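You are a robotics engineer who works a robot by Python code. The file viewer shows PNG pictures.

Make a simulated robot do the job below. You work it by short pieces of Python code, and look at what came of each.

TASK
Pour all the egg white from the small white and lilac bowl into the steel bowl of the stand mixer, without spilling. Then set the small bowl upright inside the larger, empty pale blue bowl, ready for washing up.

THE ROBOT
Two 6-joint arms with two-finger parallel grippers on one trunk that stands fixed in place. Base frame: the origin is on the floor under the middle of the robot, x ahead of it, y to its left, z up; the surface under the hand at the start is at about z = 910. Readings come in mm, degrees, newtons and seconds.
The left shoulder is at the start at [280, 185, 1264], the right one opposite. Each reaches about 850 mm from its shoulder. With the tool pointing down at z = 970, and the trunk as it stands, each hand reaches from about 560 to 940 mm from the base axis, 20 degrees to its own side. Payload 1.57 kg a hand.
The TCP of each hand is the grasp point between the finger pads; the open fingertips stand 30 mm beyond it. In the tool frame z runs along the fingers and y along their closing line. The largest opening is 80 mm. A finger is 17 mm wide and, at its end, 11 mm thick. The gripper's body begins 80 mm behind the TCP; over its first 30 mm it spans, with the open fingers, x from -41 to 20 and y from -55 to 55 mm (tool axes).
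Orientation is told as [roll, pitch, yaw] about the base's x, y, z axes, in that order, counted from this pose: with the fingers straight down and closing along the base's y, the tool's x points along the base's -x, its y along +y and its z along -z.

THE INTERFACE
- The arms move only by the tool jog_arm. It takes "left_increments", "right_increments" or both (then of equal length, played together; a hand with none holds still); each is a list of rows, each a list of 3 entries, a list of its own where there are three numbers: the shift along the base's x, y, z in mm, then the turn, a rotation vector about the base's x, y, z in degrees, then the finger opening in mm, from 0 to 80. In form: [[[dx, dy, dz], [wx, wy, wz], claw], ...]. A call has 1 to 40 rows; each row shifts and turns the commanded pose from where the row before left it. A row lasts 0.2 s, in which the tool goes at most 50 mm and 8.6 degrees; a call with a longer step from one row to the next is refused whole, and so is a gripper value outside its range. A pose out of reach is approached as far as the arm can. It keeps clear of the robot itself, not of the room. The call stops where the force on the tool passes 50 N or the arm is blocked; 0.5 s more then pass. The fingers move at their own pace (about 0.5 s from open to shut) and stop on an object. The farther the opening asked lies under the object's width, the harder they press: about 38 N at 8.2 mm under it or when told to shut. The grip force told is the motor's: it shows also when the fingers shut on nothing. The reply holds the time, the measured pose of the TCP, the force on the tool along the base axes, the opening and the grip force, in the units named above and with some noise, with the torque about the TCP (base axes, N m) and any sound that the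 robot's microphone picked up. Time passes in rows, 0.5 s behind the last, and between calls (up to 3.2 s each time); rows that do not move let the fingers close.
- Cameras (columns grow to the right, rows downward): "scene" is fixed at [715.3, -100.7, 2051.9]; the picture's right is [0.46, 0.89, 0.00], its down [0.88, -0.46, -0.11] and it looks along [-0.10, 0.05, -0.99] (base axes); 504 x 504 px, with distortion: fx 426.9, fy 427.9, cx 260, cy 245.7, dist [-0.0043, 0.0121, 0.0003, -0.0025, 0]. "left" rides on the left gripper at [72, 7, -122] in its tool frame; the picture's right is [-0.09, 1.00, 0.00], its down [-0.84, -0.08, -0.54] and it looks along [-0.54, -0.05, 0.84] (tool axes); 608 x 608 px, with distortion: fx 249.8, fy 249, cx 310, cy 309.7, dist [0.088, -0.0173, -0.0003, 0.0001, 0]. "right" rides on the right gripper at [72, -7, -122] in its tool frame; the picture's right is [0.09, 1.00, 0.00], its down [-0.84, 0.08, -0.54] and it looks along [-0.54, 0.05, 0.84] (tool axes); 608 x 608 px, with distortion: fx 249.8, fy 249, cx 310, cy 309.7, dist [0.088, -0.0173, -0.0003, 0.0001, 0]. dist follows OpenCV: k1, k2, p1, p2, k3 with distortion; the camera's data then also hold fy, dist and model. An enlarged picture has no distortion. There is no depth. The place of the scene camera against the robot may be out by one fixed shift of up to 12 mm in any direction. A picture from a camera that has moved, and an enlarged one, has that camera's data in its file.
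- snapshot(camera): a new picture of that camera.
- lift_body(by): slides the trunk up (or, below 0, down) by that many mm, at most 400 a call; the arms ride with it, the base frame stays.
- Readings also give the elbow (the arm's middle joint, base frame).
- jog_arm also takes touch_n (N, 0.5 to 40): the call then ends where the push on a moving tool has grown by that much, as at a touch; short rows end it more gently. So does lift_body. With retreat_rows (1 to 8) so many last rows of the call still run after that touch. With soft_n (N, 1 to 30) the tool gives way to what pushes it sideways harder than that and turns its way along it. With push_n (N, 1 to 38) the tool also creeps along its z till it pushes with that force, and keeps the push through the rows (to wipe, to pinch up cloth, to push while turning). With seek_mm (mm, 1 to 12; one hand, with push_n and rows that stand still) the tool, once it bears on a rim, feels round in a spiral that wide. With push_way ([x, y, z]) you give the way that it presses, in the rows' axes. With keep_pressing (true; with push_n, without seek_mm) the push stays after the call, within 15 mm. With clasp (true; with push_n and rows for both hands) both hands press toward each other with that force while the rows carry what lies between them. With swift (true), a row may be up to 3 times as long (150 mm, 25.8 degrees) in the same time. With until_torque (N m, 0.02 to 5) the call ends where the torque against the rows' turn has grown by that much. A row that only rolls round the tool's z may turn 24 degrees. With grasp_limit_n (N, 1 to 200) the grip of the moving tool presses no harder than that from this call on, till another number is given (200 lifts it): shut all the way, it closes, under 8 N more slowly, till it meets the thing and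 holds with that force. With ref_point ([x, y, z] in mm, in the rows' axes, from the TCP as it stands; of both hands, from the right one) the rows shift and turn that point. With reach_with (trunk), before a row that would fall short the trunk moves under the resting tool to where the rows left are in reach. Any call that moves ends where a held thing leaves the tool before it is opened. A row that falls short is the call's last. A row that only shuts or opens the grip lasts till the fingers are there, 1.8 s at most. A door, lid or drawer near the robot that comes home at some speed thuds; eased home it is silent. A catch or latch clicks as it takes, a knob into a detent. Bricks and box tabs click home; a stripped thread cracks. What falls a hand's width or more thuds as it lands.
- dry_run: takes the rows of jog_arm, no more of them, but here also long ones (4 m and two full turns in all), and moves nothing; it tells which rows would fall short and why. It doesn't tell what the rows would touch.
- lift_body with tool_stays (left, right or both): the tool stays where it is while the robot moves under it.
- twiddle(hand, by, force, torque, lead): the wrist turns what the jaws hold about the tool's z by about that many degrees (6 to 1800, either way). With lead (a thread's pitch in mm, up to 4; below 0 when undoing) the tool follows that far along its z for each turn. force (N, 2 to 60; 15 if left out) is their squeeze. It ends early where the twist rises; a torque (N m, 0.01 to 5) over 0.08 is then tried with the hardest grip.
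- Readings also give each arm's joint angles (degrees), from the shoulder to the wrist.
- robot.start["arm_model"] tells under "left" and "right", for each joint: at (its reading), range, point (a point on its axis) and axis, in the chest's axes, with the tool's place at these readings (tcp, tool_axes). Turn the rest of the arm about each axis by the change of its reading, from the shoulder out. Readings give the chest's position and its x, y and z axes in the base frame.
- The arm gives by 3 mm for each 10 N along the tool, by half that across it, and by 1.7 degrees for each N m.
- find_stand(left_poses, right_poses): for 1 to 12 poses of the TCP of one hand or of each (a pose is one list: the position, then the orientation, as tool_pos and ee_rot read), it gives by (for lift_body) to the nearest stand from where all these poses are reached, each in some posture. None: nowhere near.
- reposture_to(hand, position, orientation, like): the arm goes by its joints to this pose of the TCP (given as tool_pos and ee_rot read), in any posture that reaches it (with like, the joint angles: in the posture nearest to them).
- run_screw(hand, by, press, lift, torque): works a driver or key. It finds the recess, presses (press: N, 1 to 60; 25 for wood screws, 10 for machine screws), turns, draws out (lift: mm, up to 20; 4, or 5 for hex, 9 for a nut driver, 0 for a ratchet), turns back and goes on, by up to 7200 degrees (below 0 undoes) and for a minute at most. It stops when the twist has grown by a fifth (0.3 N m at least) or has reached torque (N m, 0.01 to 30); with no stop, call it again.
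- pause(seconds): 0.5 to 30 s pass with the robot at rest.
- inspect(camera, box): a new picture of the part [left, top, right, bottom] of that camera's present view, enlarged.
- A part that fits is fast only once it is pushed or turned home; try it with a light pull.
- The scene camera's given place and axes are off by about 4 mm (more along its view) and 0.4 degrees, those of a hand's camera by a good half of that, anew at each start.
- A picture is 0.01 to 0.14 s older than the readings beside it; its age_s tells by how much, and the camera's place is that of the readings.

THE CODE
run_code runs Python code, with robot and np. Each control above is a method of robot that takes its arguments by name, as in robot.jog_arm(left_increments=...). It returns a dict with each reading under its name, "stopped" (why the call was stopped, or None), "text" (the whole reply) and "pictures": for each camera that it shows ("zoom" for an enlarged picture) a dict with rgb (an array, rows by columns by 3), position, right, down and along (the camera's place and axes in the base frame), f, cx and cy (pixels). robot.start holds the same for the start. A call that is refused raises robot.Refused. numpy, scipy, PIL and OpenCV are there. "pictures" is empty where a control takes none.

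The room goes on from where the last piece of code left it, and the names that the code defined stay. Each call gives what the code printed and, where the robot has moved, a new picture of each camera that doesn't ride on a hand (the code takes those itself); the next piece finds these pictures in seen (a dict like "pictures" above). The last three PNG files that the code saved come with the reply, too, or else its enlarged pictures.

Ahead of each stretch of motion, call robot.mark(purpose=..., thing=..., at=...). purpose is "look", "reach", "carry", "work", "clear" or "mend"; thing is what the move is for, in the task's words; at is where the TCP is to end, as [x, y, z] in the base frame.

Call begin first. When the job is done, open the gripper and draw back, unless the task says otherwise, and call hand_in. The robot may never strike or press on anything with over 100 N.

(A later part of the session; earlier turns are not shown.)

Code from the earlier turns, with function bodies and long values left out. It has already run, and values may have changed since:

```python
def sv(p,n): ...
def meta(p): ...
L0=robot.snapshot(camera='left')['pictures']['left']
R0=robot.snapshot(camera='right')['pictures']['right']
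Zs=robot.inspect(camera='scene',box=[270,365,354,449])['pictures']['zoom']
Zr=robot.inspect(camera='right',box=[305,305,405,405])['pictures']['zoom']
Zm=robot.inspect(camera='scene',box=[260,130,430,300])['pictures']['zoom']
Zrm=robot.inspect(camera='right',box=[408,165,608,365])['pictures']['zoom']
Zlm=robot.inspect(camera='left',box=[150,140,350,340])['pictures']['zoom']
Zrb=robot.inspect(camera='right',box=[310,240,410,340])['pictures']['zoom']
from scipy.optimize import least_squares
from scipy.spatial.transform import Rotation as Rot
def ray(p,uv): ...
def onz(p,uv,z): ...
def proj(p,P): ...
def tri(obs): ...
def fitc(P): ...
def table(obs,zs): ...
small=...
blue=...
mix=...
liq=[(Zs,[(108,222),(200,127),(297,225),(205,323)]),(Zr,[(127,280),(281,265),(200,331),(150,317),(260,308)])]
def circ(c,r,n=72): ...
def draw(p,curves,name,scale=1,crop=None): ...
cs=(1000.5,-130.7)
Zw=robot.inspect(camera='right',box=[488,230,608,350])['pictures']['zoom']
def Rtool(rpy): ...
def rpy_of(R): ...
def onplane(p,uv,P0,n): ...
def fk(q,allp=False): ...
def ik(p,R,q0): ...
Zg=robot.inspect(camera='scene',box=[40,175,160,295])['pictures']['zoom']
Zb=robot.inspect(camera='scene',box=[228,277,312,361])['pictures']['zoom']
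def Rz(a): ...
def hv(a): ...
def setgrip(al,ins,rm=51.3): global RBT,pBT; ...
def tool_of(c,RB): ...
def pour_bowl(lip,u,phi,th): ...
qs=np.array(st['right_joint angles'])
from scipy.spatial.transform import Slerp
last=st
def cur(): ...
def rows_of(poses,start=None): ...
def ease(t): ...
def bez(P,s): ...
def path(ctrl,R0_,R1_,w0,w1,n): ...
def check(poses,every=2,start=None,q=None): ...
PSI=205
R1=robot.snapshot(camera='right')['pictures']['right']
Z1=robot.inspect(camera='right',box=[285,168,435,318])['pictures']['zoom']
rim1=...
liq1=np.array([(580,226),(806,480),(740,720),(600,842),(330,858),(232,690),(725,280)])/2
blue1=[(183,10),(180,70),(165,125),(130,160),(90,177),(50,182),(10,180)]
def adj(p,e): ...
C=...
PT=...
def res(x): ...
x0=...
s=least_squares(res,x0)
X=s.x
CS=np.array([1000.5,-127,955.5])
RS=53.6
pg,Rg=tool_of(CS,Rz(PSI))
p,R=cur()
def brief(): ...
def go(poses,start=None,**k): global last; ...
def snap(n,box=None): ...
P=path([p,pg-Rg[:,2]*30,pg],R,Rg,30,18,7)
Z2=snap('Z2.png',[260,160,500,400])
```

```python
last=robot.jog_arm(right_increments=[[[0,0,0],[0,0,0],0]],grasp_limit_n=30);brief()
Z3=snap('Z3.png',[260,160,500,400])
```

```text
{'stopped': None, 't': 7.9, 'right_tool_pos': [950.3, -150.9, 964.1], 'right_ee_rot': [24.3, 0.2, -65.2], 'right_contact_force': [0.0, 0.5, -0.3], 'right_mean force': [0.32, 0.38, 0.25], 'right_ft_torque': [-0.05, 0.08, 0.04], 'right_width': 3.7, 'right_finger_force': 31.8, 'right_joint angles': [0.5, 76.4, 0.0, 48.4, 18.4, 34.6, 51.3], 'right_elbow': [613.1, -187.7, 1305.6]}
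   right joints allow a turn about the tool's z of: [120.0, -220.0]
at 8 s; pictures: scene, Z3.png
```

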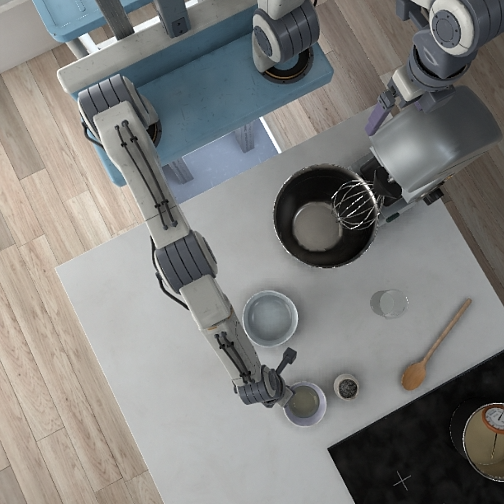

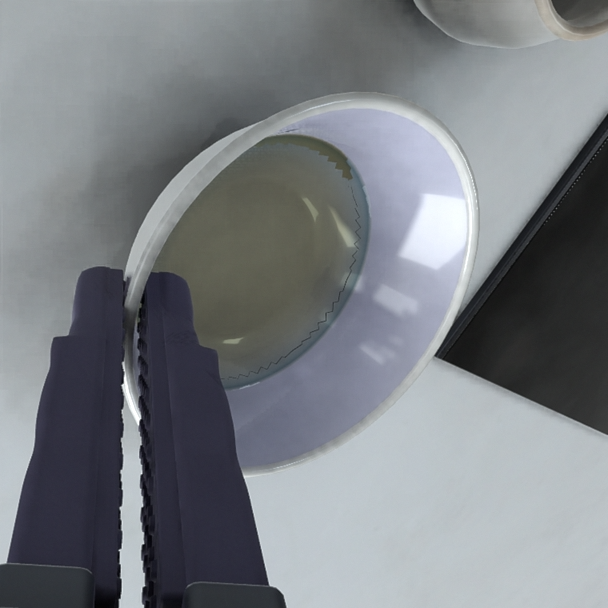

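```python
def fit_rim(pic,uv,r=RS):
    p,R=cur();RB=R@RBT.T;c0=p-RB@pBT
    def f(x):
        n=RB@np.array([x[3],x[4],1]);n/=np.linalg.norm(n)
        return np.linalg.norm(onplane(pic,uv,x[:3],n)-x[:3],axis=1)-r
    s=least_squares(f,np.r_[c0,0,0]);x=s.x;n=RB@np.array([x[3],x[4],1]);n/=np.linalg.norm(n)
    print('c',x[:3],'n',n,'tilt in B',np.degrees(x[3:]),'res',s.fun.std(),'c tool',(x[:3]-p)@R,'n tool',n@R)
    return (x[:3]-p)@R,n@R
fit_rim(Z2,[(360,104),(472,215),(121,365),(178,466),(288,466),(432,355),(370,422),(440,136),(290,121),(138,430),(460,292)])
ct,nt=fit_rim(Z3,[(362,92),(480,210),(122,370),(139,428),(246,477),(437,355),(350,437),(445,127),(290,108),(468,288)])
```

```text
c [1003.41 -128.79  954.68] n [-0.04 -0.01  1.  ] tilt in B [ 2.07 -0.93] res 0.4561039183066947 c tool [-2.24 48.52 32.24] n tool [ 0.02  0.37 -0.93]
c [1000.34 -128.14  955.83] n [-0.06 -0.    1.  ] tilt in B [ 2.72 -1.35] res 0.4872134458975955 c tool [-0.36 46.69 30.16] n tool [ 0.02  0.36 -0.93]
at 8 s; pictures: none, as the robot has not moved
```

```python
U,PHI=320,118
c,RB=pour_bowl((608,42,1180),U,PHI,0);pp0,Rp0=tool_of(c,RB)
robot.mark(purpose='carry',thing='small white and lilac bowl',at=[float(x) for x in pp0])
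p,R=cur()
go(path([p,p+(0,0,35),p+(-10,0,70)],R,R,0,0,7))
Z4=snap('Z4.png',[260,160,500,400])
Zs4=robot.inspect(camera='scene',box=[265,368,349,452])['pictures']['zoom'];sv(Zs4,'Zs4.png')
```

```text
{'stopped': None, 't': 10.3, 'right_tool_pos': [940.6, -149.6, 1034.1], 'right_ee_rot': [24.0, 0.2, -65.1], 'right_contact_force': [0.7, 0.0, -1.9], 'right_ft_torque': [-0.01, 0.09, 0.0], 'right_width': 3.7, 'right_finger_force': 31.4, 'right_joint angles': [0.4, 65.3, 0.0, 57.5, 17.3, 36.4, 52.7], 'right_elbow': [591.2, -186.6, 1367.7]}
   right joints allow a turn about the tool's z of: [120.0, -220.0]
at 10 s; pictures: scene, Z4.png, Zs4.png
```

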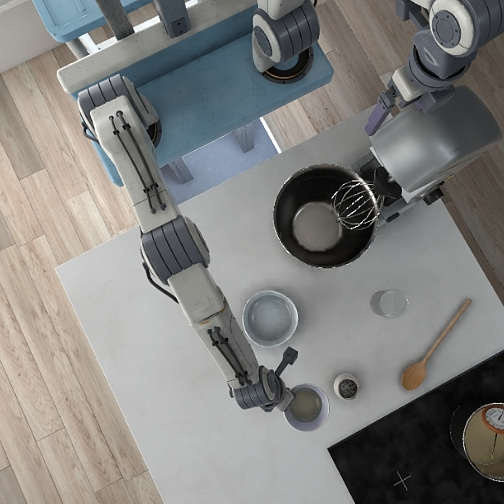

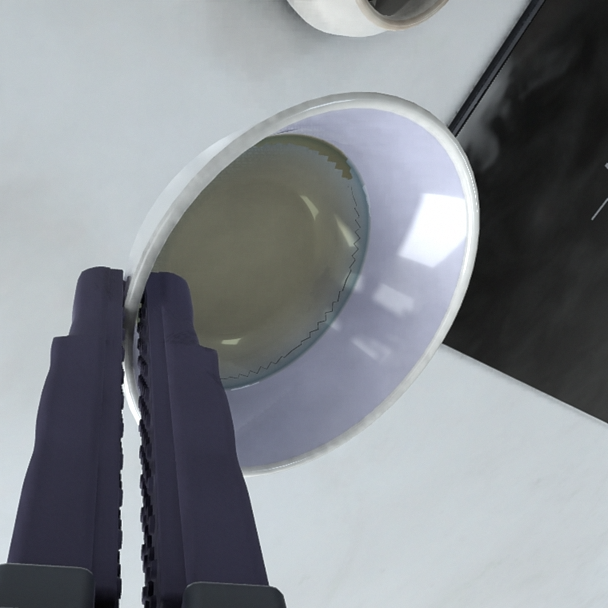

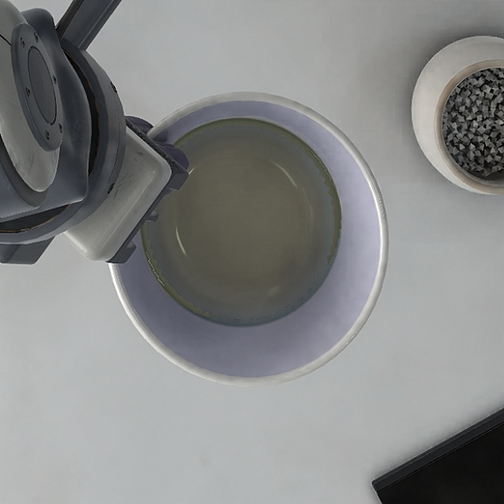

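```python
WC=np.array([641,161,1163.]);WR=50
def sil(pic,c,r):
    v=c-pic['position'];v/=np.linalg.norm(v);a=np.cross(v,[0,1,0.]);a/=np.linalg.norm(a);b=np.cross(v,a)
    t=np.linspace(0,6.283,90)[:,None];return c+r*(np.cos(t)*a+np.sin(t)*b)
MC=np.array([627.4,111,1108.4]);MR=117.5
for n,pic,e in (('a.png',Zm,X[:6]),('b.png',Zrm,X[6:12]),('c.png',Zlm,X[12:18])):
    a=adj(pic,e);draw(a,[sil(a,WC,WR),circ(MC,MR)],n)
bowlpts=np.vstack([circ((0,0,-d),r,48) for d,r in ((0,53.6),(10,49),(24,43.5),(36,37),(42,31),(45.5,25),(45.5,12))])
def box(xs,ys,zs): return np.array([(x,y,z) for x in np.linspace(*xs,5) for y in np.linspace(*ys,7) for z in np.linspace(*zs,6)])
handpts=np.vstack([box((-9,9),(-17,17),(-80,0)),box((-41,20),(-55,55),(-110,-80)),box((50,100),(-35,25),(-150,-110))]+[circ((0,0,z),60,24) for z in range(-270,-115,15)])
def clear(p,R):
    RB=R@RBT.T;c=p-RB@pBT;o=[]
    for Q in (c+bowlpts@RB.T,p+handpts@R.T):
        o+= [np.linalg.norm(Q-WC,axis=1).min()-WR,np.hypot(np.hypot(*(Q[:,:2]-MC[:2]).T)-MR,np.maximum(Q[:,2]-MC[2],0)).min()]
    return np.round(o)
U,PHI=322,120
def lip_at(th):
    ur=np.interp(th,[0,25,70,105],[12,8,0,-5]);vr=np.interp(th,[0,25,70,105],[-72,-68,-62,-60]);z=np.interp(th,[0,25,60,105],[1172,1146,1128,1122])
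    q=MC+ur*hv(U)+vr*hv(U+90);q[2]=z;return q
def pour_pose(th): return tool_of(*pour_bowl(lip_at(th),U,PHI,th))
q=qs
for th in (0,10,20,30,45,60,75,90,105):
    p,R=pour_pose(th);q,e=ik(p,R,q);print(th,lip_at(th).round(),p.round(),clear(p,R),q.round(),round(e,1))
p,R=cur();pp0,Rp0=pour_pose(8)
P=path([p,p+(-60,0,170),(640,-90,1260),pp0+(15,-50,25),pp0],R,Rp0,0,0,24)
check(P,1);print([list(clear(a,b)) for a,b,_ in P])
```

```text
0 [ 593.   47. 1172.] [ 499.   59. 1181.] [ 19.  20. 110.  75.] [-58.   1.   0. 141. -37.  23. 158.] 0.0
10 [ 592.   49. 1162.] [ 501.   60. 1184.] [ 17.  20. 108.  77.] [-49.  -0.   0. 140.  -4.  20. 122.] 0.0
20 [ 592.   51. 1151.] [ 504.   59. 1187.] [ 15.  20. 106.  78.] [-40.   0.   0. 138.  27.  25.  88.] 0.0
30 [ 592.   54. 1143.] [ 510.   56. 1192.] [ 13.  22. 104.  80.] [-31.   3.   0. 136.  43.  34.  70.] 0.0
45 [ 591.   57. 1136.] [ 520.   50. 1199.] [ 11.  27. 101.  85.] [-20.   9.   0. 132.  53.  50.  58.] 0.0
60 [ 590.   60. 1128.] [ 534.   42. 1203.] [ 8. 31. 98. 86.] [-12.  19.   0. 127.  56.  65.  52.] 0.0
75 [ 589.   63. 1126.] [ 549.   33. 1207.] [ 8. 37. 98. 85.] [ -6.  29.   0. 120.  58.  79.  51.] 0.0
90 [ 588.   65. 1124.] [ 565.   21. 1205.] [ 9. 36. 99. 63.] [ -3.  39.   0. 114.  60.  92.  51.] 0.0
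105 [ 587.   67. 1122.] [ 580.   11. 1198.] [ 11.  35. 101.  43.] [ -1.  50.   0. 108.  62. 103.  52.] 0.0
n 24 max step 41.72221443793324 0.5203032549502902
0 [ 939. -150. 1038.] [ 0. 65.  0. 58. 17. 36. 53.] 0.0
1 [ 935. -149. 1047.] [ 0. 63.  0. 60. 17. 37. 53.] 0.0
2 [ 928. -149. 1062.] [ 0. 60.  0. 63. 17. 37. 53.] 0.0
3 [ 917. -148. 1081.] [ 0. 56.  0. 67. 18. 36. 53.] 0.0
4 [ 902. -145. 1102.] [ 0. 51.  0. 72. 18. 36. 53.] 0.0
5 [ 881. -141. 1124.] [-0. 46.  0. 79. 18. 36. 53.] 0.0
6 [ 855. -135. 1145.] [-1. 40.  0. 86. 18. 35. 54.] 0.0
7 [ 825. -127. 1165.] [-2. 34.  0. 93. 18. 34. 55.] 0.0
8 [ 791. -117. 1183.] [ -3.  27.   0. 100.  18.  33.  56.] 0.0
9 [ 754. -105. 1197.] [ -5.  21.   0. 108.  18.  32.  58.] 0.0
10 [ 716.  -90. 1208.] [ -8.  15.   0. 115.  17.  31.  62.] 0.0
11 [ 679.  -74. 1214.] [-11.   9.   0. 121.  16.  30.  66.] 0.0
12 [ 643.  -57. 1218.] [-16.   4.   0. 127.  14.  29.  72.] 0.0
13 [ 611.  -40. 1218.] [-21.   0.   0. 131.  11.  28.  80.] 0.0
14 [ 583.  -23. 1215.] [-26.  -3.   0. 135.   7.  26.  88.] 0.0
15 [ 559.   -6. 1211.] [-32.  -4.   0. 137.   4.  25.  97.] 0.0
16 [ 540.    9. 1206.] [-37.  -5.   0. 139.  -0.  24. 106.] 0.0
17 [ 525.   22. 1201.] [-41.  -4.   0. 140.  -4.  23. 113.] 0.0
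18 [ 515.   34. 1196.] [-45.  -4.   0. 141.  -6.  22. 119.] 0.0
19 [ 508.   43. 1192.] [-47.  -3.   0. 141.  -8.  21. 124.] 0.0
20 [ 504.   50. 1188.] [-49.  -2.   0. 140. -10.  21. 127.] 0.0
21 [ 501.   56. 1186.] [-50.  -1.   0. 140. -11.  20. 129.] 0.0
22 [ 500.   59. 1184.] [-51.  -1.   0. 140. -11.  20. 130.] 0.0
23 [ 500.   60. 1184.] [-51.  -0.   0. 140. -11.  20. 130.] 0.0
[[370.0, 262.0, 261.0, 168.0], [364.0, 259.0, 259.0, 167.0], [355.0, 253.0, 256.0, 165.0], [341.0, 243.0, 250.0, 163.0], [324.0, 229.0, 242.0, 162.0], [302.0, 210.0, 231.0, 163.0], [278.0, 188.0, 221.0, 165.0], [251.0, 165.0, 210.0, 170.0], [221.0, 141.0, 201.0, 166.0], [191.0, 115.0, 193.0, 147.0], [161.0, 89.0, 187.0, 132.0], [132.0, 69.0, 181.0, 121.0], [107.0, 57.0, 164.0, 114.0], [85.0, 53.0, 148.0, 110.0], [67.0, 48.0, 136.0, 105.0], [53.0, 44.0, 128.0, 101.0], [42.0, 40.0, 122.0, 97.0], [35.0, 36.0, 119.0, 93.0], [29.0, 32.0, 116.0, 88.0], [25.0, 28.0, 114.0, 84.0], [22.0, 24.0, 112.0, 81.0], [19.0, 22.0, 110.0, 79.0], [18.0, 21.0, 109.0, 77.0], [17.0, 20.0, 109.0, 77.0]]
at 10 s; pictures: a.png, b.png, c.png
```

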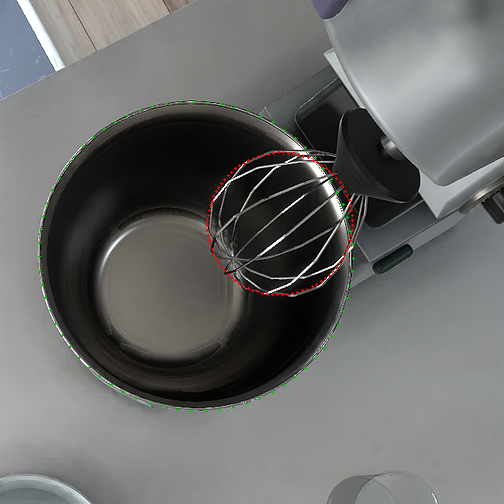

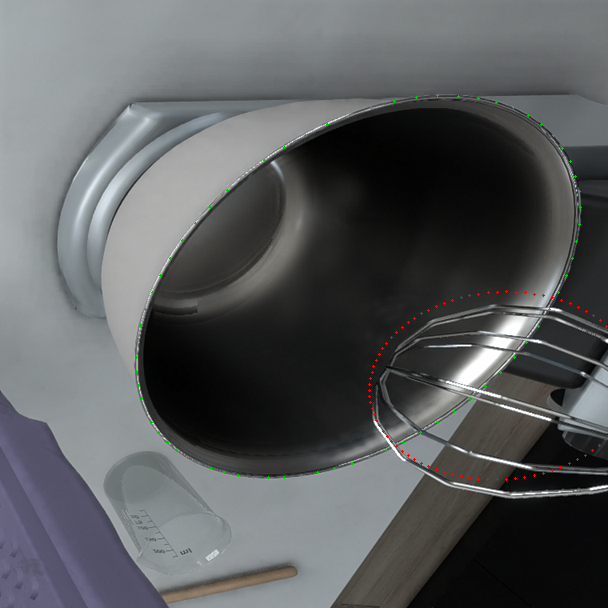

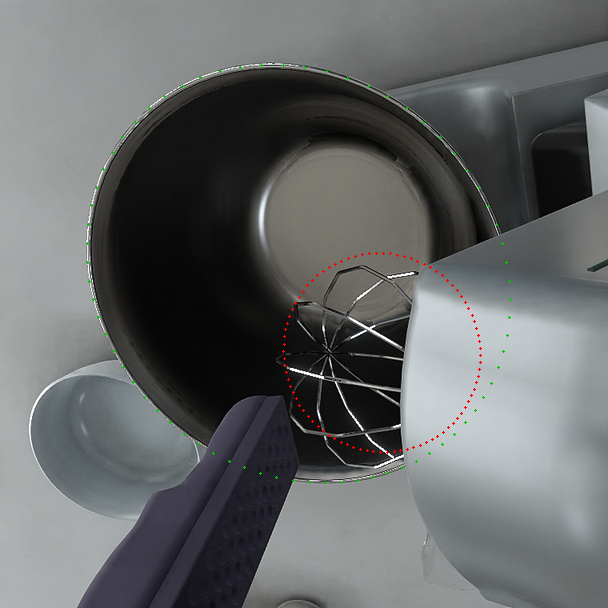

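```python
WC=np.array([643,160,1168.])
def lip_at(th):
    ur=np.interp(th,[0,25,70,105],[12,8,2,0]);vr=np.interp(th,[0,25,70,105],[-72,-69,-66,-65]);z=np.interp(th,[0,25,60,105],[1172,1146,1126,1120])
    q=MC+ur*hv(U)+vr*hv(U+90);q[2]=z;return q
p,R=cur();pp0,Rp0=pour_pose(8)
P=path([p,p+(-60,0,170),(640,-90,1260),pp0+(15,-50,25),pp0],R,Rp0,0,0,25)
t=robot.dry_run(right_increments=rows_of(P+[(*pour_pose(th),0) for th in range(15,106,7)]))['text'];print(t)
if 'every row' in t:
    robot.mark(purpose='carry',thing='small white and lilac bowl',at=[float(x) for x in pp0])
    go(P);print(pp0,rpy_of(Rp0))
    R5=snap('R5.png')
    def zs(n,box,cam='scene'):
        q=robot.inspect(camera=cam,box=box)['pictures']['zoom'];sv(q,n);return q
    Zs5=zs('Zs5.png',[230,130,400,300]);Zl5=zs('Zl5.png',[110,130,330,350],'left')
```

```text
every row is in reach
{'stopped': None, 't': 15.6, 'right_tool_pos': [499.4, 58.0, 1183.6], 'right_ee_rot': [20.2, 6.8, -68.2], 'right_contact_force': [0.1, 0.7, -2.4], 'right_ft_torque': [-0.04, 0.1, 0.02], 'right_width': 3.6, 'right_finger_force': 31.3, 'right_joint angles': [-50.7, -0.7, 0.0, 140.2, -11.8, 19.9, 130.6], 'right_elbow': [297.4, -161.6, 1591.0]}
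   right joints allow a turn about the tool's z of: [40.0, -300.0]
[ 499.84   59.34 1183.61] [ 19.98   6.92 -68.24]
at 16 s; pictures: scene, R5.png, Zs5.png, Zl5.png
```

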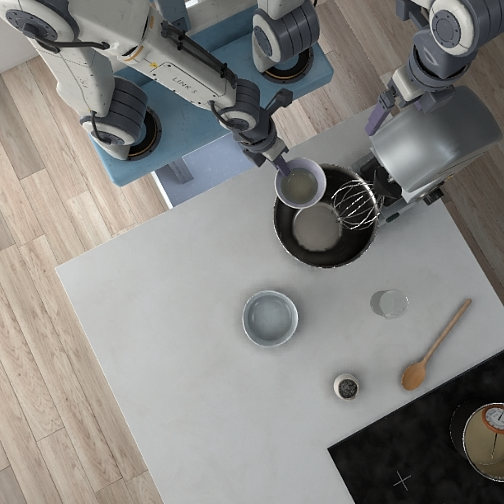

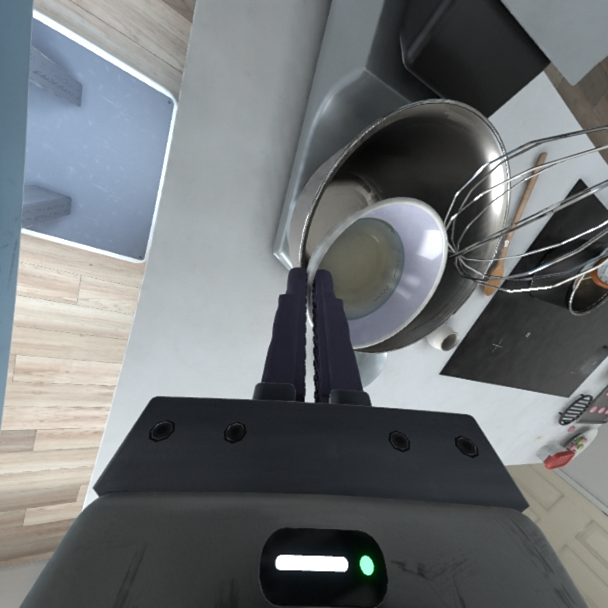

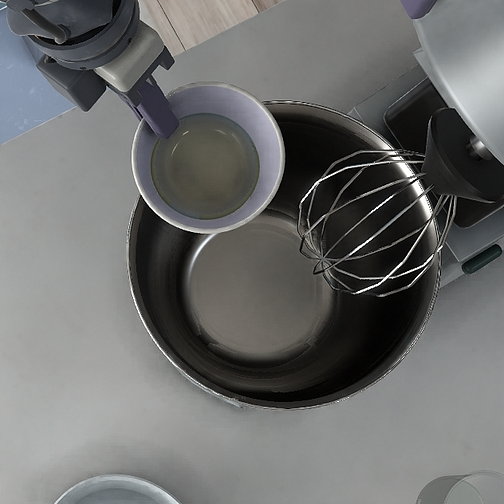

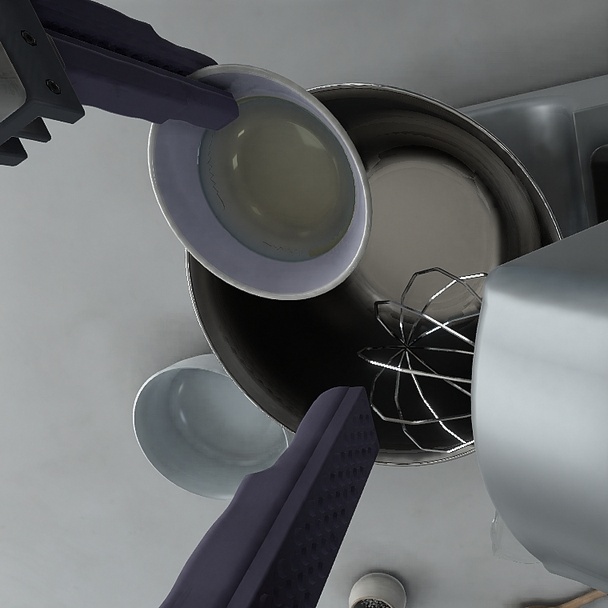

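```python
robot.mark(purpose='work',thing='egg white into the steel bowl of the stand mixer',at=[float(x) for x in pour_pose(105)[0]])
ths=np.r_[9.5,12,15,18,21,np.arange(23.5,72,2.0)]
go([(*pour_pose(t),0) for t in ths])
Z6=snap('Z6.png',[260,160,500,400]);Zs6=zs('Zs6.png',[230,130,400,300]);Zl6=zs('Zl6.png',[110,130,330,350],'left');print(ths[-1])
```

```text
{'stopped': None, 't': 22.0, 'right_tool_pos': [546.0, 31.1, 1205.5], 'right_ee_rot': [-32.4, 55.3, -99.1], 'right_contact_force': [-0.1, -0.3, -0.5], 'right_ft_torque': [-0.06, 0.02, 0.02], 'right_width': 3.6, 'right_finger_force': 30.8, 'right_joint angles': [-6.9, 26.4, 0.0, 121.6, 56.9, 76.2, 50.9], 'right_elbow': [456.6, -163.7, 1542.6]}
   right joints allow a turn about the tool's z of: [120.0, -220.0]
71.5
at 25 s; pictures: scene, Z6.png, Zs6.png, Zl6.png
```

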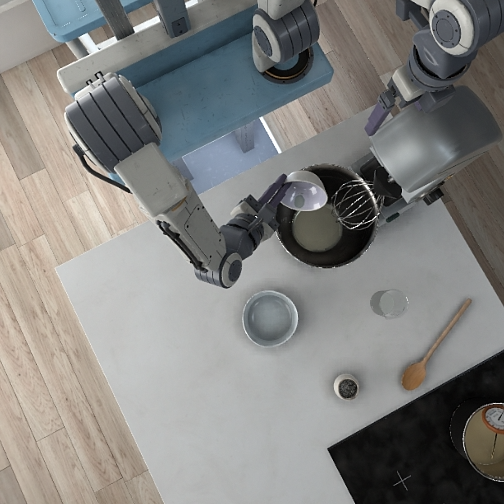

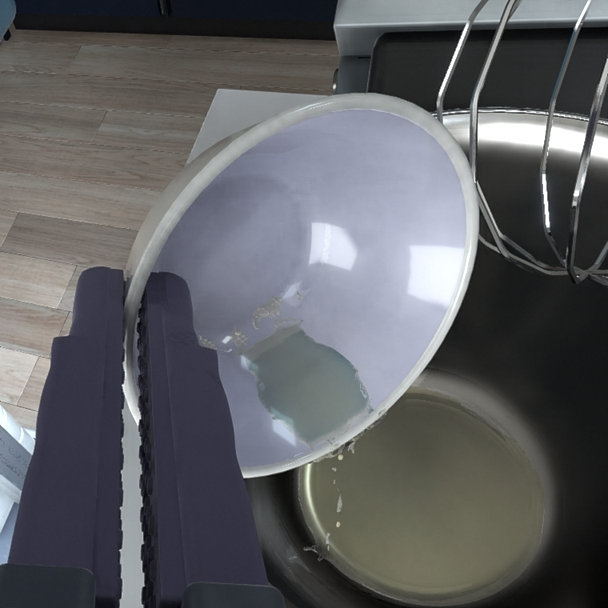

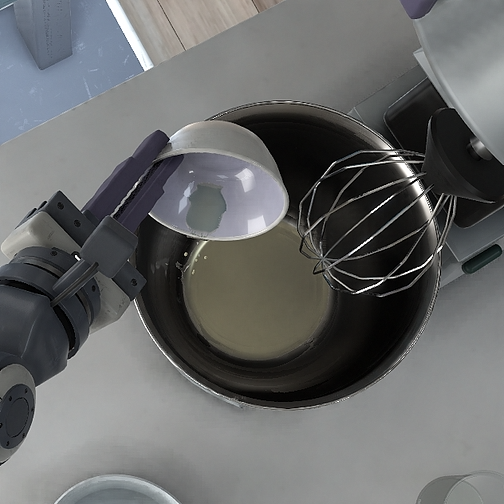

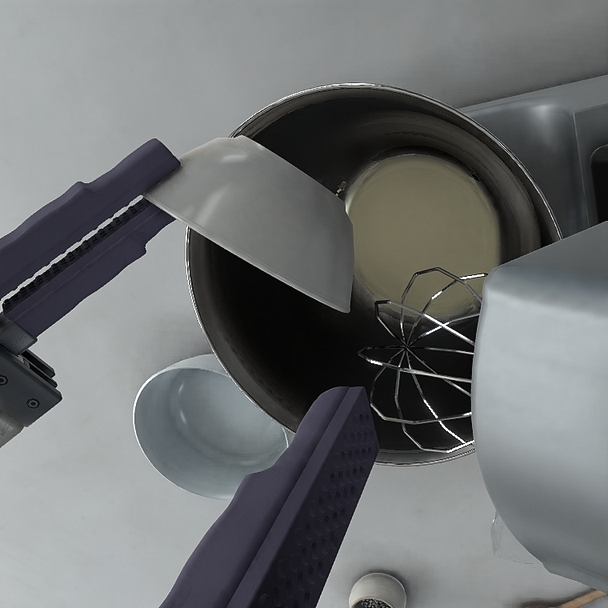

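```python
ths=np.r_[73.5,np.arange(76,104,3.0),105]
go([(*pour_pose(t),0) for t in ths])
last=robot.pause(seconds=3)
Z7=snap('Z7.png',[260,160,500,400]);Zs7=zs('Zs7.png',[230,130,400,300]);R7=snap('R7.png')
```

```text
{'stopped': None, 't': 28.5, 'right_tool_pos': [580.8, 2.6, 1195.5], 'right_ee_rot': [-93.9, 56.3, -151.7], 'right_contact_force': [0.0, 0.0, -0.8], 'right_ft_torque': [-0.11, 0.0, 0.0], 'right_width': 3.7, 'right_finger_force': 30.9, 'right_joint angles': [0.4, 50.6, 0.0, 107.5, 60.8, 103.3, 52.6], 'right_elbow': [556.6, -187.9, 1443.4]}
   right joints allow a turn about the tool's z of: [120.0, -220.0]
at 34 s; pictures: scene, Z7.png, Zs7.png, R7.png
```

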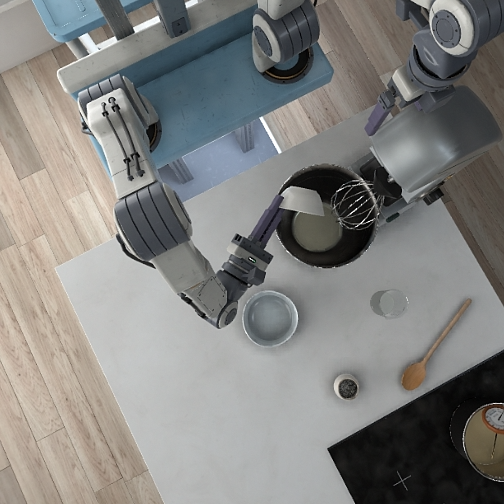

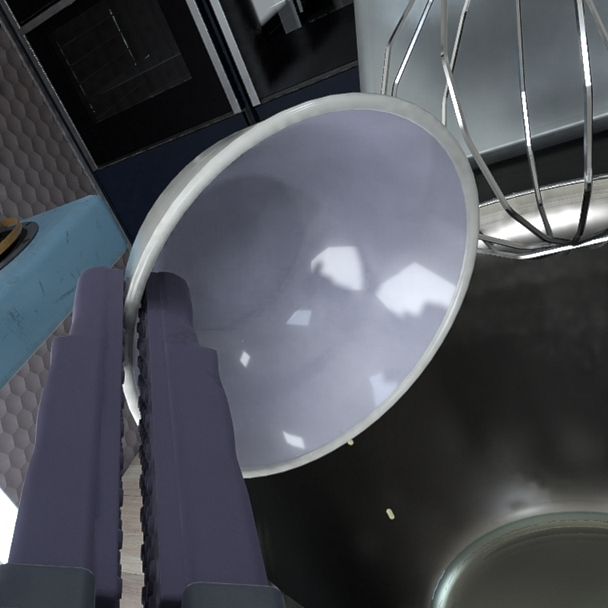

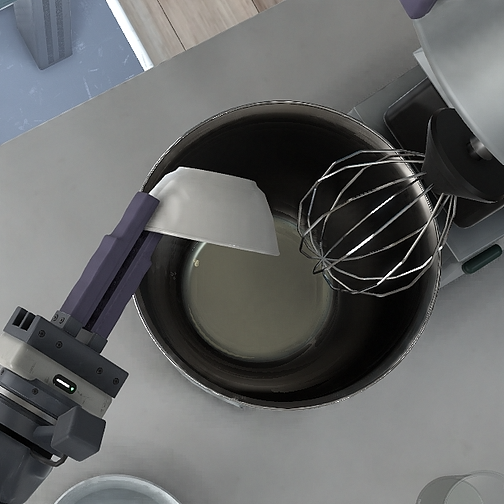

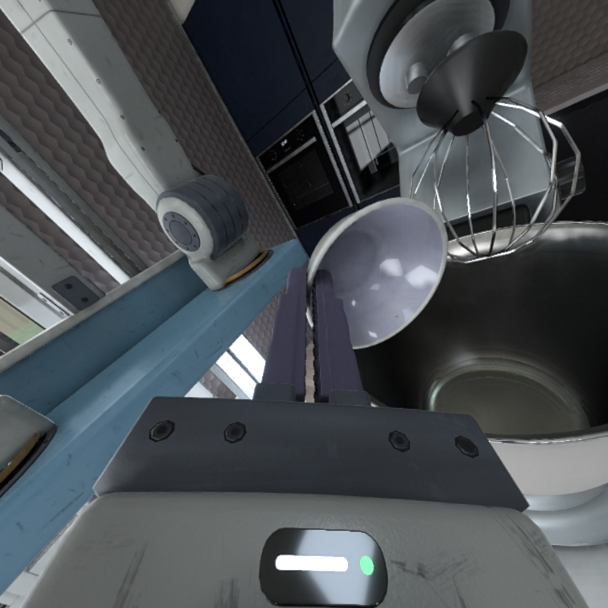

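```python
last=robot.pause(seconds=3)
Z8=snap('Z8.png',[260,180,520,440])
```

```text
at 37 s; pictures: scene, Z8.png
```

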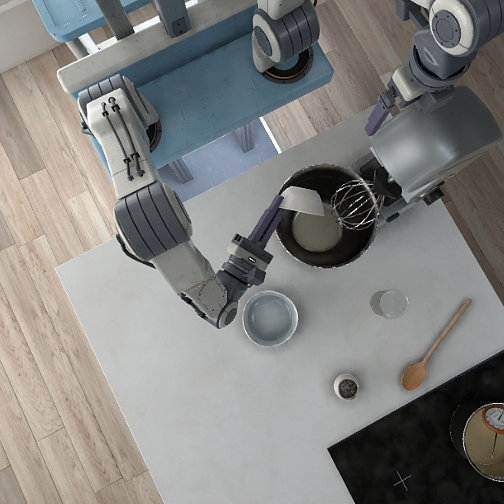

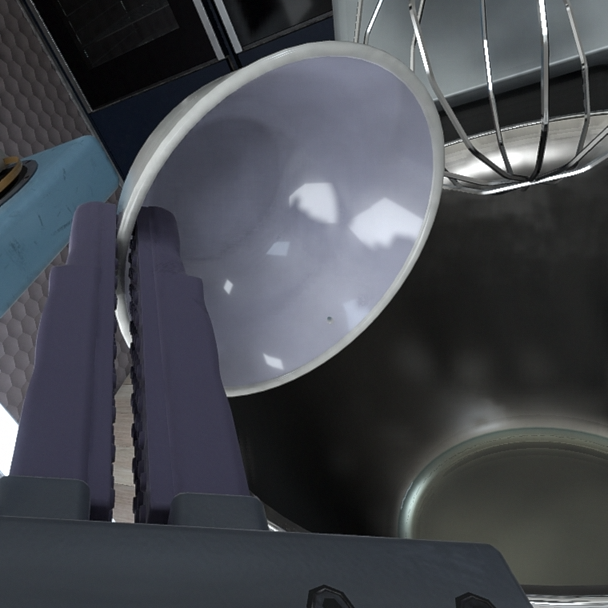

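```python
setgrip(22.5,20.5,51.8)
BC=np.array([776.5,-106,972.]);PS2=232
cpl=BC-8.5*hv(PS2);cpl[2]=960.5
ppl,Rpl=tool_of(cpl,Rz(PS2));pabove=ppl+(0,0,62)
p,R=cur();n=30
sl=Slerp([0,1],Rot.from_matrix([R,Rpl]))
ctrl=[p,p+(-45,15,25),p+(-30,10,45),(690,-140,1270),pabove+(0,0,130),pabove]
P=[(bez(ctrl,ease(t)),sl(ease(min(1,t/0.72))).as_matrix(),0) for t in np.arange(1,n+1)/n]
check(P,1)
for a,b,_ in P:
    RB=b@RBT.T;c=a-RB@pBT;l=c+RB@(RS*hv(PHI));print(clear(a,b),round(np.degrees(np.arccos(min(1,RB[2,2])))),round(np.hypot(*(l-MC)[:2])))
print(ik(ppl,Rpl,[3,50,0,110,70,20,-40]))
print(robot.dry_run(right_increments=rows_of(P+[(ppl,Rpl,0)]))['text'])
```

```text
n 30 max step 23.684262559174112 7.469023014613286
0 [ 580.    3. 1196.] [  0.  50.   0. 108.  60. 103.  52.] 0.0
1 [ 578.    4. 1197.] [  0.  49.   0. 108.  60. 102.  52.] 0.0
2 [ 575.    5. 1199.] [ -0.  47.   0. 109.  59. 100.  51.] 0.0
3 [ 571.    6. 1201.] [ -1.  45.   0. 110.  58.  98.  50.] 0.0
4 [ 568.    7. 1205.] [ -1.  42.   0. 111.  56.  95.  48.] 0.0
5 [ 564.    7. 1208.] [ -2.  38.   0. 112.  55.  93.  47.] 0.0
6 [ 562.    7. 1212.] [ -3.  35.   0. 113.  53.  89.  46.] 0.0
7 [ 562.    5. 1216.] [ -3.  31.   0. 113.  51.  86.  45.] 0.0
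8 [ 564.    1. 1220.] [ -4.  27.   0. 114.  48.  83.  45.] 0.0
9 [ 568.   -5. 1224.] [ -5.  24.   0. 114.  45.  79.  44.] 0.0
10 [ 576.  -13. 1227.] [ -5.  20.   0. 114.  42.  76.  42.] 0.0
11 [ 586.  -23. 1229.] [ -5.  18.   0. 114.  39.  72.  41.] 0.0
12 [ 599.  -36. 1230.] [ -5.  16.   0. 113.  36.  69.  39.] 0.0
13 [ 613.  -49. 1229.] [ -4.  15.   0. 113.  33.  65.  37.] 0.0
14 [ 630.  -64. 1226.] [ -3.  14.   0. 113.  31.  60.  34.] 0.0
15 [ 647.  -78. 1221.] [ -2.  14.   0. 113.  29.  56.  30.] 0.0
16 [ 664.  -92. 1212.] [ -1.  15.   0. 114.  29.  51.  26.] 0.0
17 [ 681. -105. 1201.] [ -0.  16.   0. 114.  29.  46.  22.] 0.0
18 [ 696. -116. 1187.] [  1.  18.   0. 114.  30.  41.  18.] 0.0
19 [ 709. -124. 1171.] [  1.  21.   0. 114.  32.  37.  13.] 0.0
20 [ 721. -131. 1153.] [  2.  24.   0. 114.  34.  34.   9.] 0.0
21 [ 730. -136. 1134.] [  3.  27.   0. 113.  36.  32.   6.] 0.0
22 [ 736. -139. 1114.] [  3.  30.   0. 112.  38.  30.   3.] 0.0
23 [ 741. -141. 1095.] [  3.  33.   0. 111.  41.  29.  -1.] 0.0
24 [ 744. -142. 1078.] [  3.  36.   0. 111.  44.  27.  -4.] 0.0
25 [ 746. -143. 1062.] [  4.  38.   0. 110.  47.  26.  -7.] 0.0
26 [ 747. -143. 1049.] [  4.  40.   0. 110.  49.  25. -10.] 0.0
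27 [ 748. -143. 1040.] [  4.  41.   0. 110.  51.  24. -12.] 0.0
28 [ 748. -143. 1033.] [  4.  42.   0. 110.  53.  23. -14.] 0.0
29 [ 748. -143. 1031.] [  4.  43.   0. 110.  53.  23. -14.] 0.0
[ 19.  28. 106.  50.] 104 67
[ 19.  28. 106.  51.] 102 67
[ 19.  29. 107.  54.] 99 67
[ 19.  30. 108.  59.] 95 68
[ 19.  31. 109.  66.] 90 68
[ 20.  34. 110.  76.] 85 68
[ 22.  38. 113.  88.] 79 69
[ 24.  42. 116.  96.] 72 70
[ 28.  47. 120. 101.] 65 74
[ 34.  52. 125. 107.] 58 80
[ 42.  53. 131. 112.] 51 91
[ 50.  53. 138. 117.] 44 105
[ 60.  53. 147. 122.] 37 123
[ 73.  53. 156. 126.] 30 144
[ 88.  54. 168. 130.] 23 165
[104.  56. 180. 132.] 18 188
[118.  57. 192. 133.] 12 209
[131.  59. 204. 133.] 8 229
[145.  64. 215. 134.] 4 247
[158.  70. 216. 135.] 2 262
[169.  74. 213. 136.] 0 274
[180.  76. 211. 138.] 0 283
[190.  80. 209. 141.] 0 290
[200.  85. 208. 133.] 0 295
[208.  87. 207. 121.] 0 298
[216.  89. 207. 112.] 0 300
[222.  89. 207. 106.] 0 300
[227.  90. 207. 101.] 0 301
[230.  90. 208.  99.] 0 301
[231.  90. 208.  98.] 0 301
(array([  3.53,  51.96,   0.  , 107.8 ,  69.7 ,  19.66, -31.95]), 1.5026006875630215e-13)
every row is in reach
at 37 s; pictures: scene
```

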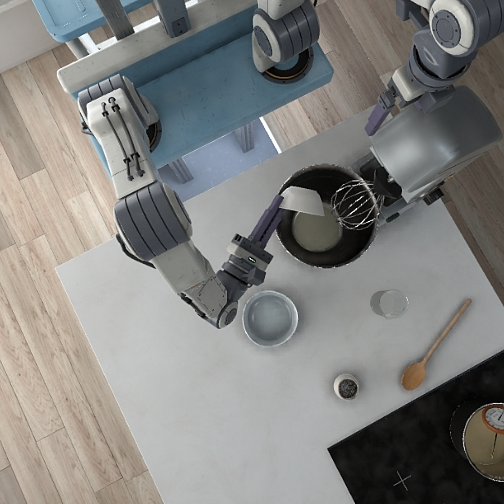

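```python
robot.mark(purpose='carry',thing='small bowl into the pale blue bowl',at=[float(x) for x in ppl])
go(P)
R9=snap('R9.png');Z9=snap('Z9.png',[240,130,480,370]);Zs9=zs('Zs9.png',[215,265,325,375]);Zl9=zs('Zl9.png',[125,240,225,340],'left')
```

```text
{'stopped': None, 't': 43.5, 'right_tool_pos': [747.2, -141.4, 1032.6], 'right_ee_rot': [22.6, 0.1, -37.8], 'right_contact_force': [-0.3, 0.3, -1.7], 'right_ft_torque': [-0.06, 0.02, 0.0], 'right_width': 3.7, 'right_finger_force': 30.6, 'right_joint angles': [3.5, 42.5, 0.0, 109.8, 53.3, 23.3, -14.4], 'right_elbow': [526.8, -198.3, 1482.4]}
   right joints allow a turn about the tool's z of: [180.0, -160.0]
at 43 s; pictures: scene, Z9.png, Zs9.png, Zl9.png
```

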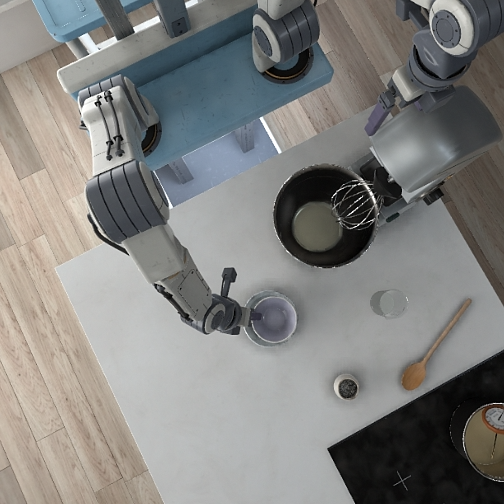

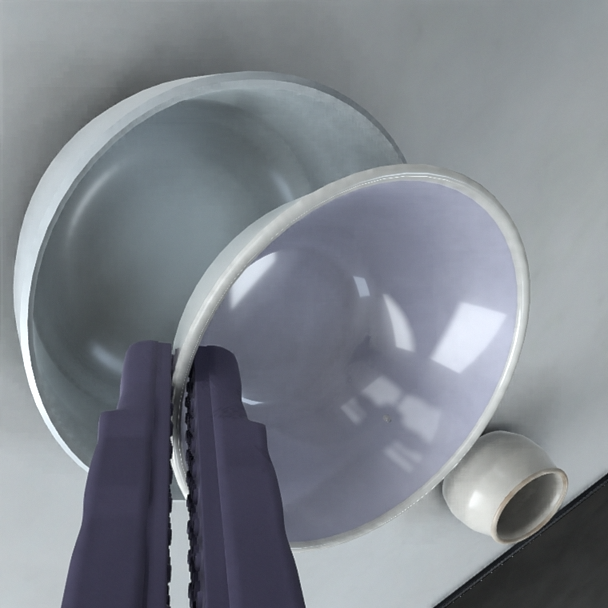

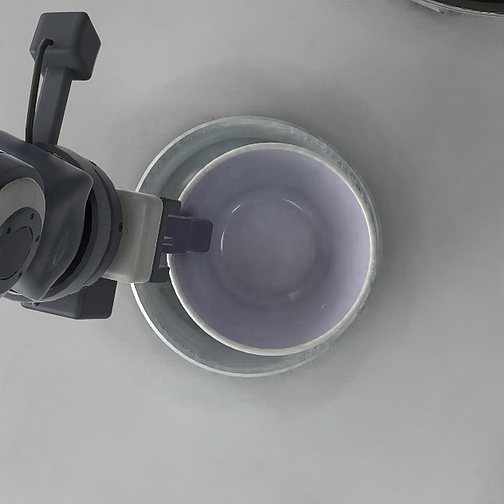

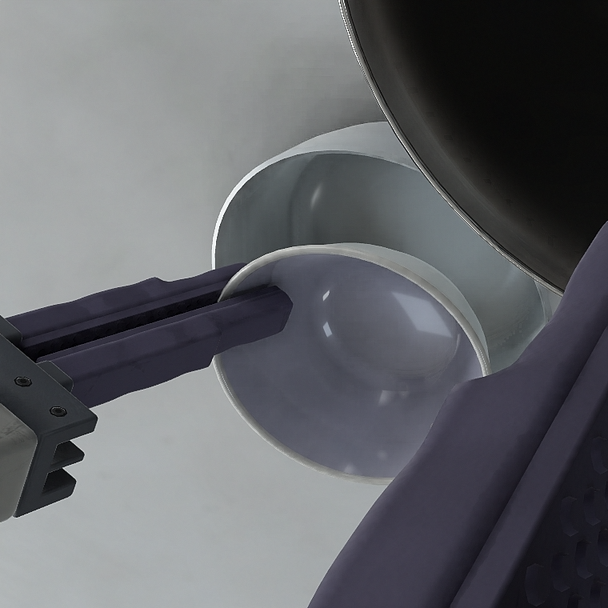

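```python
a=adj(Zs9,X[:6])
s_=fitc(onz(a,[(166,250),(270,142),(378,250),(272,357)],1024));b_=fitc(onz(a,[(255,116),(384,245),(252,376),(160,335),(160,153)],972.6))
print(s_,b_,(s_-b_)[:2]@hv(PS2+180)[:2],(s_-b_)[:2]@hv(PS2+270)[:2])
print(fitc(onz(a,[(255,120),(380,245),(252,372),(163,332),(163,156)],972.6)))
table([(adj(Z9,X[6:12]),[(260,79),(400,160),(33,330),(88,466),(130,128),(55,225)])],[968,972,976])
```

```text
[780.  -95.8  54.4   0. ] [ 776.7 -103.2   69.7    0.6] 7.862962445264391 1.9554594305077282
[ 776.7 -103.1   67.5    0.5]
968 [[781.7, -102.1, 69.7, 0.5]]
972 [[778.9, -102.9, 68.1, 0.5]]
976 [[776.0, -103.7, 66.5, 0.5]]
at 43 s; pictures: none, as the robot has not moved
```

```python
p,R=cur()
lat=-1.5*hv(PS2+270)
ds=[5,10,15,20,25,30,35,40,45,50,54,57,59,61,63,65,67,69,71]
go([(p+lat*min(1,d/20)-(0,0,d),R,0) for d in ds],touch_n=3)
Z10=snap('Z10.png',[250,140,490,380]);Zs10=zs('Zs10.png',[215,265,325,375]);Zl10=zs('Zl10.png',[125,240,225,340],'left')
```

```text
{'stopped': "stopped in row 16 (right hand): the force on the tool changed by as much as was asked; the commanded pose now lies on the row's line, as far along as the tool got", 't': 47.2, 'right_tool_pos': [747.3, -142.0, 971.6], 'right_ee_rot': [22.6, 0.1, -37.8], 'right_contact_force': [1.0, 1.0, -0.4], 'right_ft_torque': [-0.06, 0.04, -0.01], 'right_width': 3.7, 'right_finger_force': 31.1, 'right_joint angles': [3.6, 51.6, 0.0, 107.5, 68.2, 20.0, -30.6], 'right_elbow': [560.9, -201.8, 1441.9]}
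   right joints allow a turn about the tool's z of: [200.0, -140.0]
   stopped in row 16 (right hand): the force on the tool changed by as much as was asked; the commanded pose now lies on the row's line, as far along as the tool got
at 47 s; pictures: scene, Z10.png, Zs10.png, Zl10.png
```

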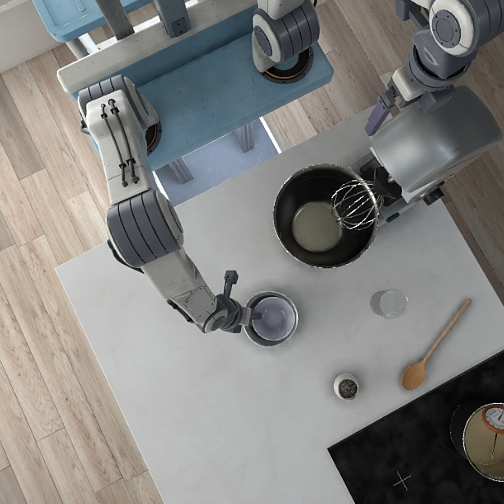

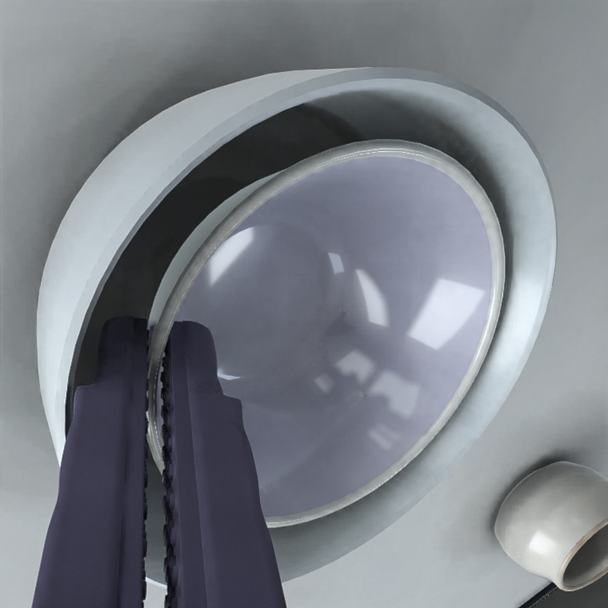

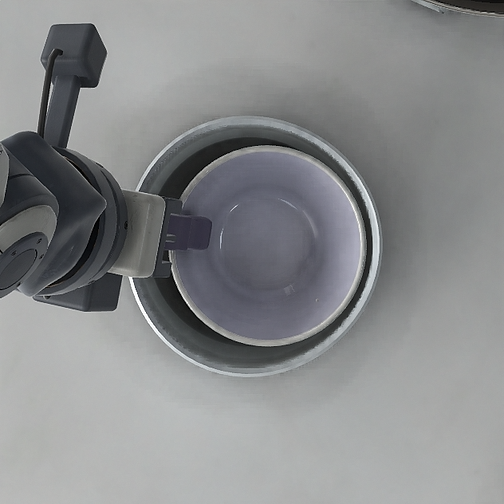

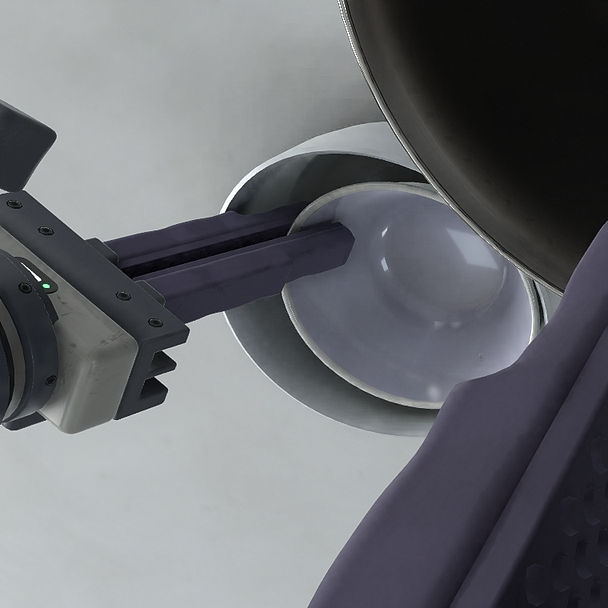

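```python
p,R=cur()
p1=p+2.0*hv(PS2+180);pend=p1-R[:,2]*110+(0,0,40)
robot.mark(purpose='clear',thing='small bowl',at=[float(x) for x in pend])
go([(p1,R,9)]*2)
Z11=snap('Z11.png',[250,140,490,380])
if last['right_width']>7 and np.linalg.norm(last['right_contact_force'])<4:
    ss=ease(np.arange(1,13)/12)
    P=[]
    for s in ss:
        q=bez([p1,p1-R[:,2]*50,p1-R[:,2]*100,pend],s);d=np.linalg.norm(q-p1)
        P.append((q,R,9 if d<65 else 80))
    go(P,start=(p1,R))
    R12=snap('R12.png');Zs12=zs('Zs12.png',[215,265,325,375])
```

```text
{'stopped': None, 't': 48.2, 'right_tool_pos': [749.9, -141.6, 971.8], 'right_ee_rot': [22.4, 0.0, -37.8], 'right_contact_force': [0.4, 0.9, 2.6], 'right_ft_torque': [-0.09, 0.08, 0.02], 'right_width': 9.6, 'right_finger_force': 0.2, 'right_joint angles': [3.2, 51.6, 0.0, 107.3, 67.4, 19.9, -29.5], 'right_elbow': [559.2, -200.3, 1440.6]}
   right joints allow a turn about the tool's z of: [200.0, -140.0]
{'stopped': None, 't': 51.7, 'right_tool_pos': [724.9, -173.6, 1113.4], 'right_ee_rot': [22.7, 0.0, -37.9], 'right_contact_force': [0.5, -0.5, -0.5], 'right_ft_torque': [-0.04, 0.02, 0.01], 'right_width': 79.9, 'right_finger_force': 0.1, 'right_joint angles': [8.3, 29.3, 0.0, 113.9, 39.9, 31.4, -4.1], 'right_elbow': [472.3, -212.8, 1534.8]}
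   right joints allow a turn about the tool's z of: [170.0, -170.0]
at 52 s; pictures: scene, Z11.png, R12.png, Zs12.png
```

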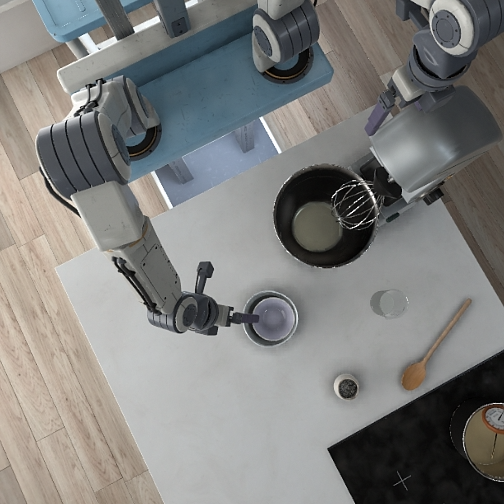

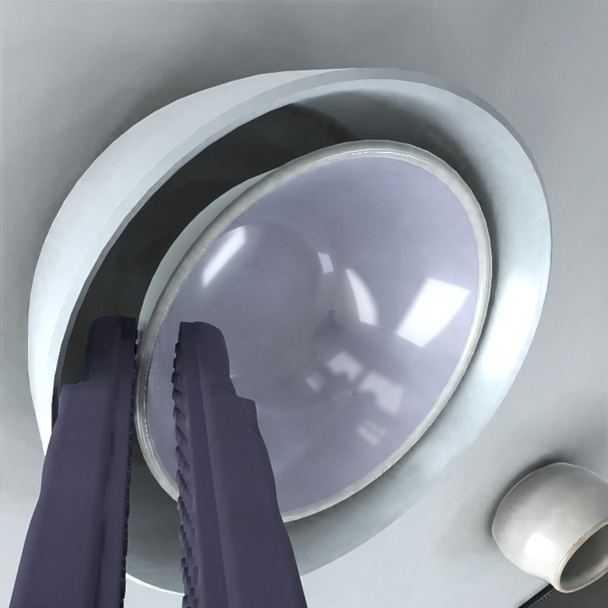

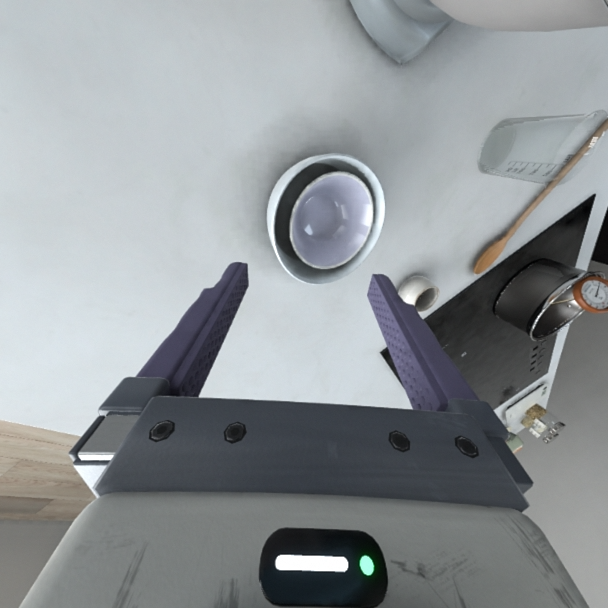

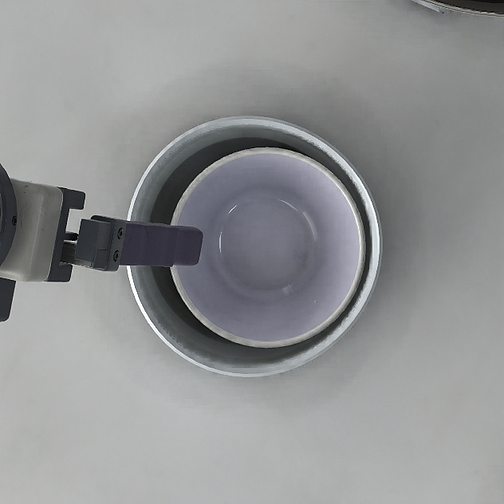

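```python
zs('f1.png',[200,130,420,350]);snap('f2.png',[250,140,400,290]);zs('f3.png',[110,90,360,340],'left')
```

```text
at 52 s; pictures: f1.png, f2.png, f3.png
```

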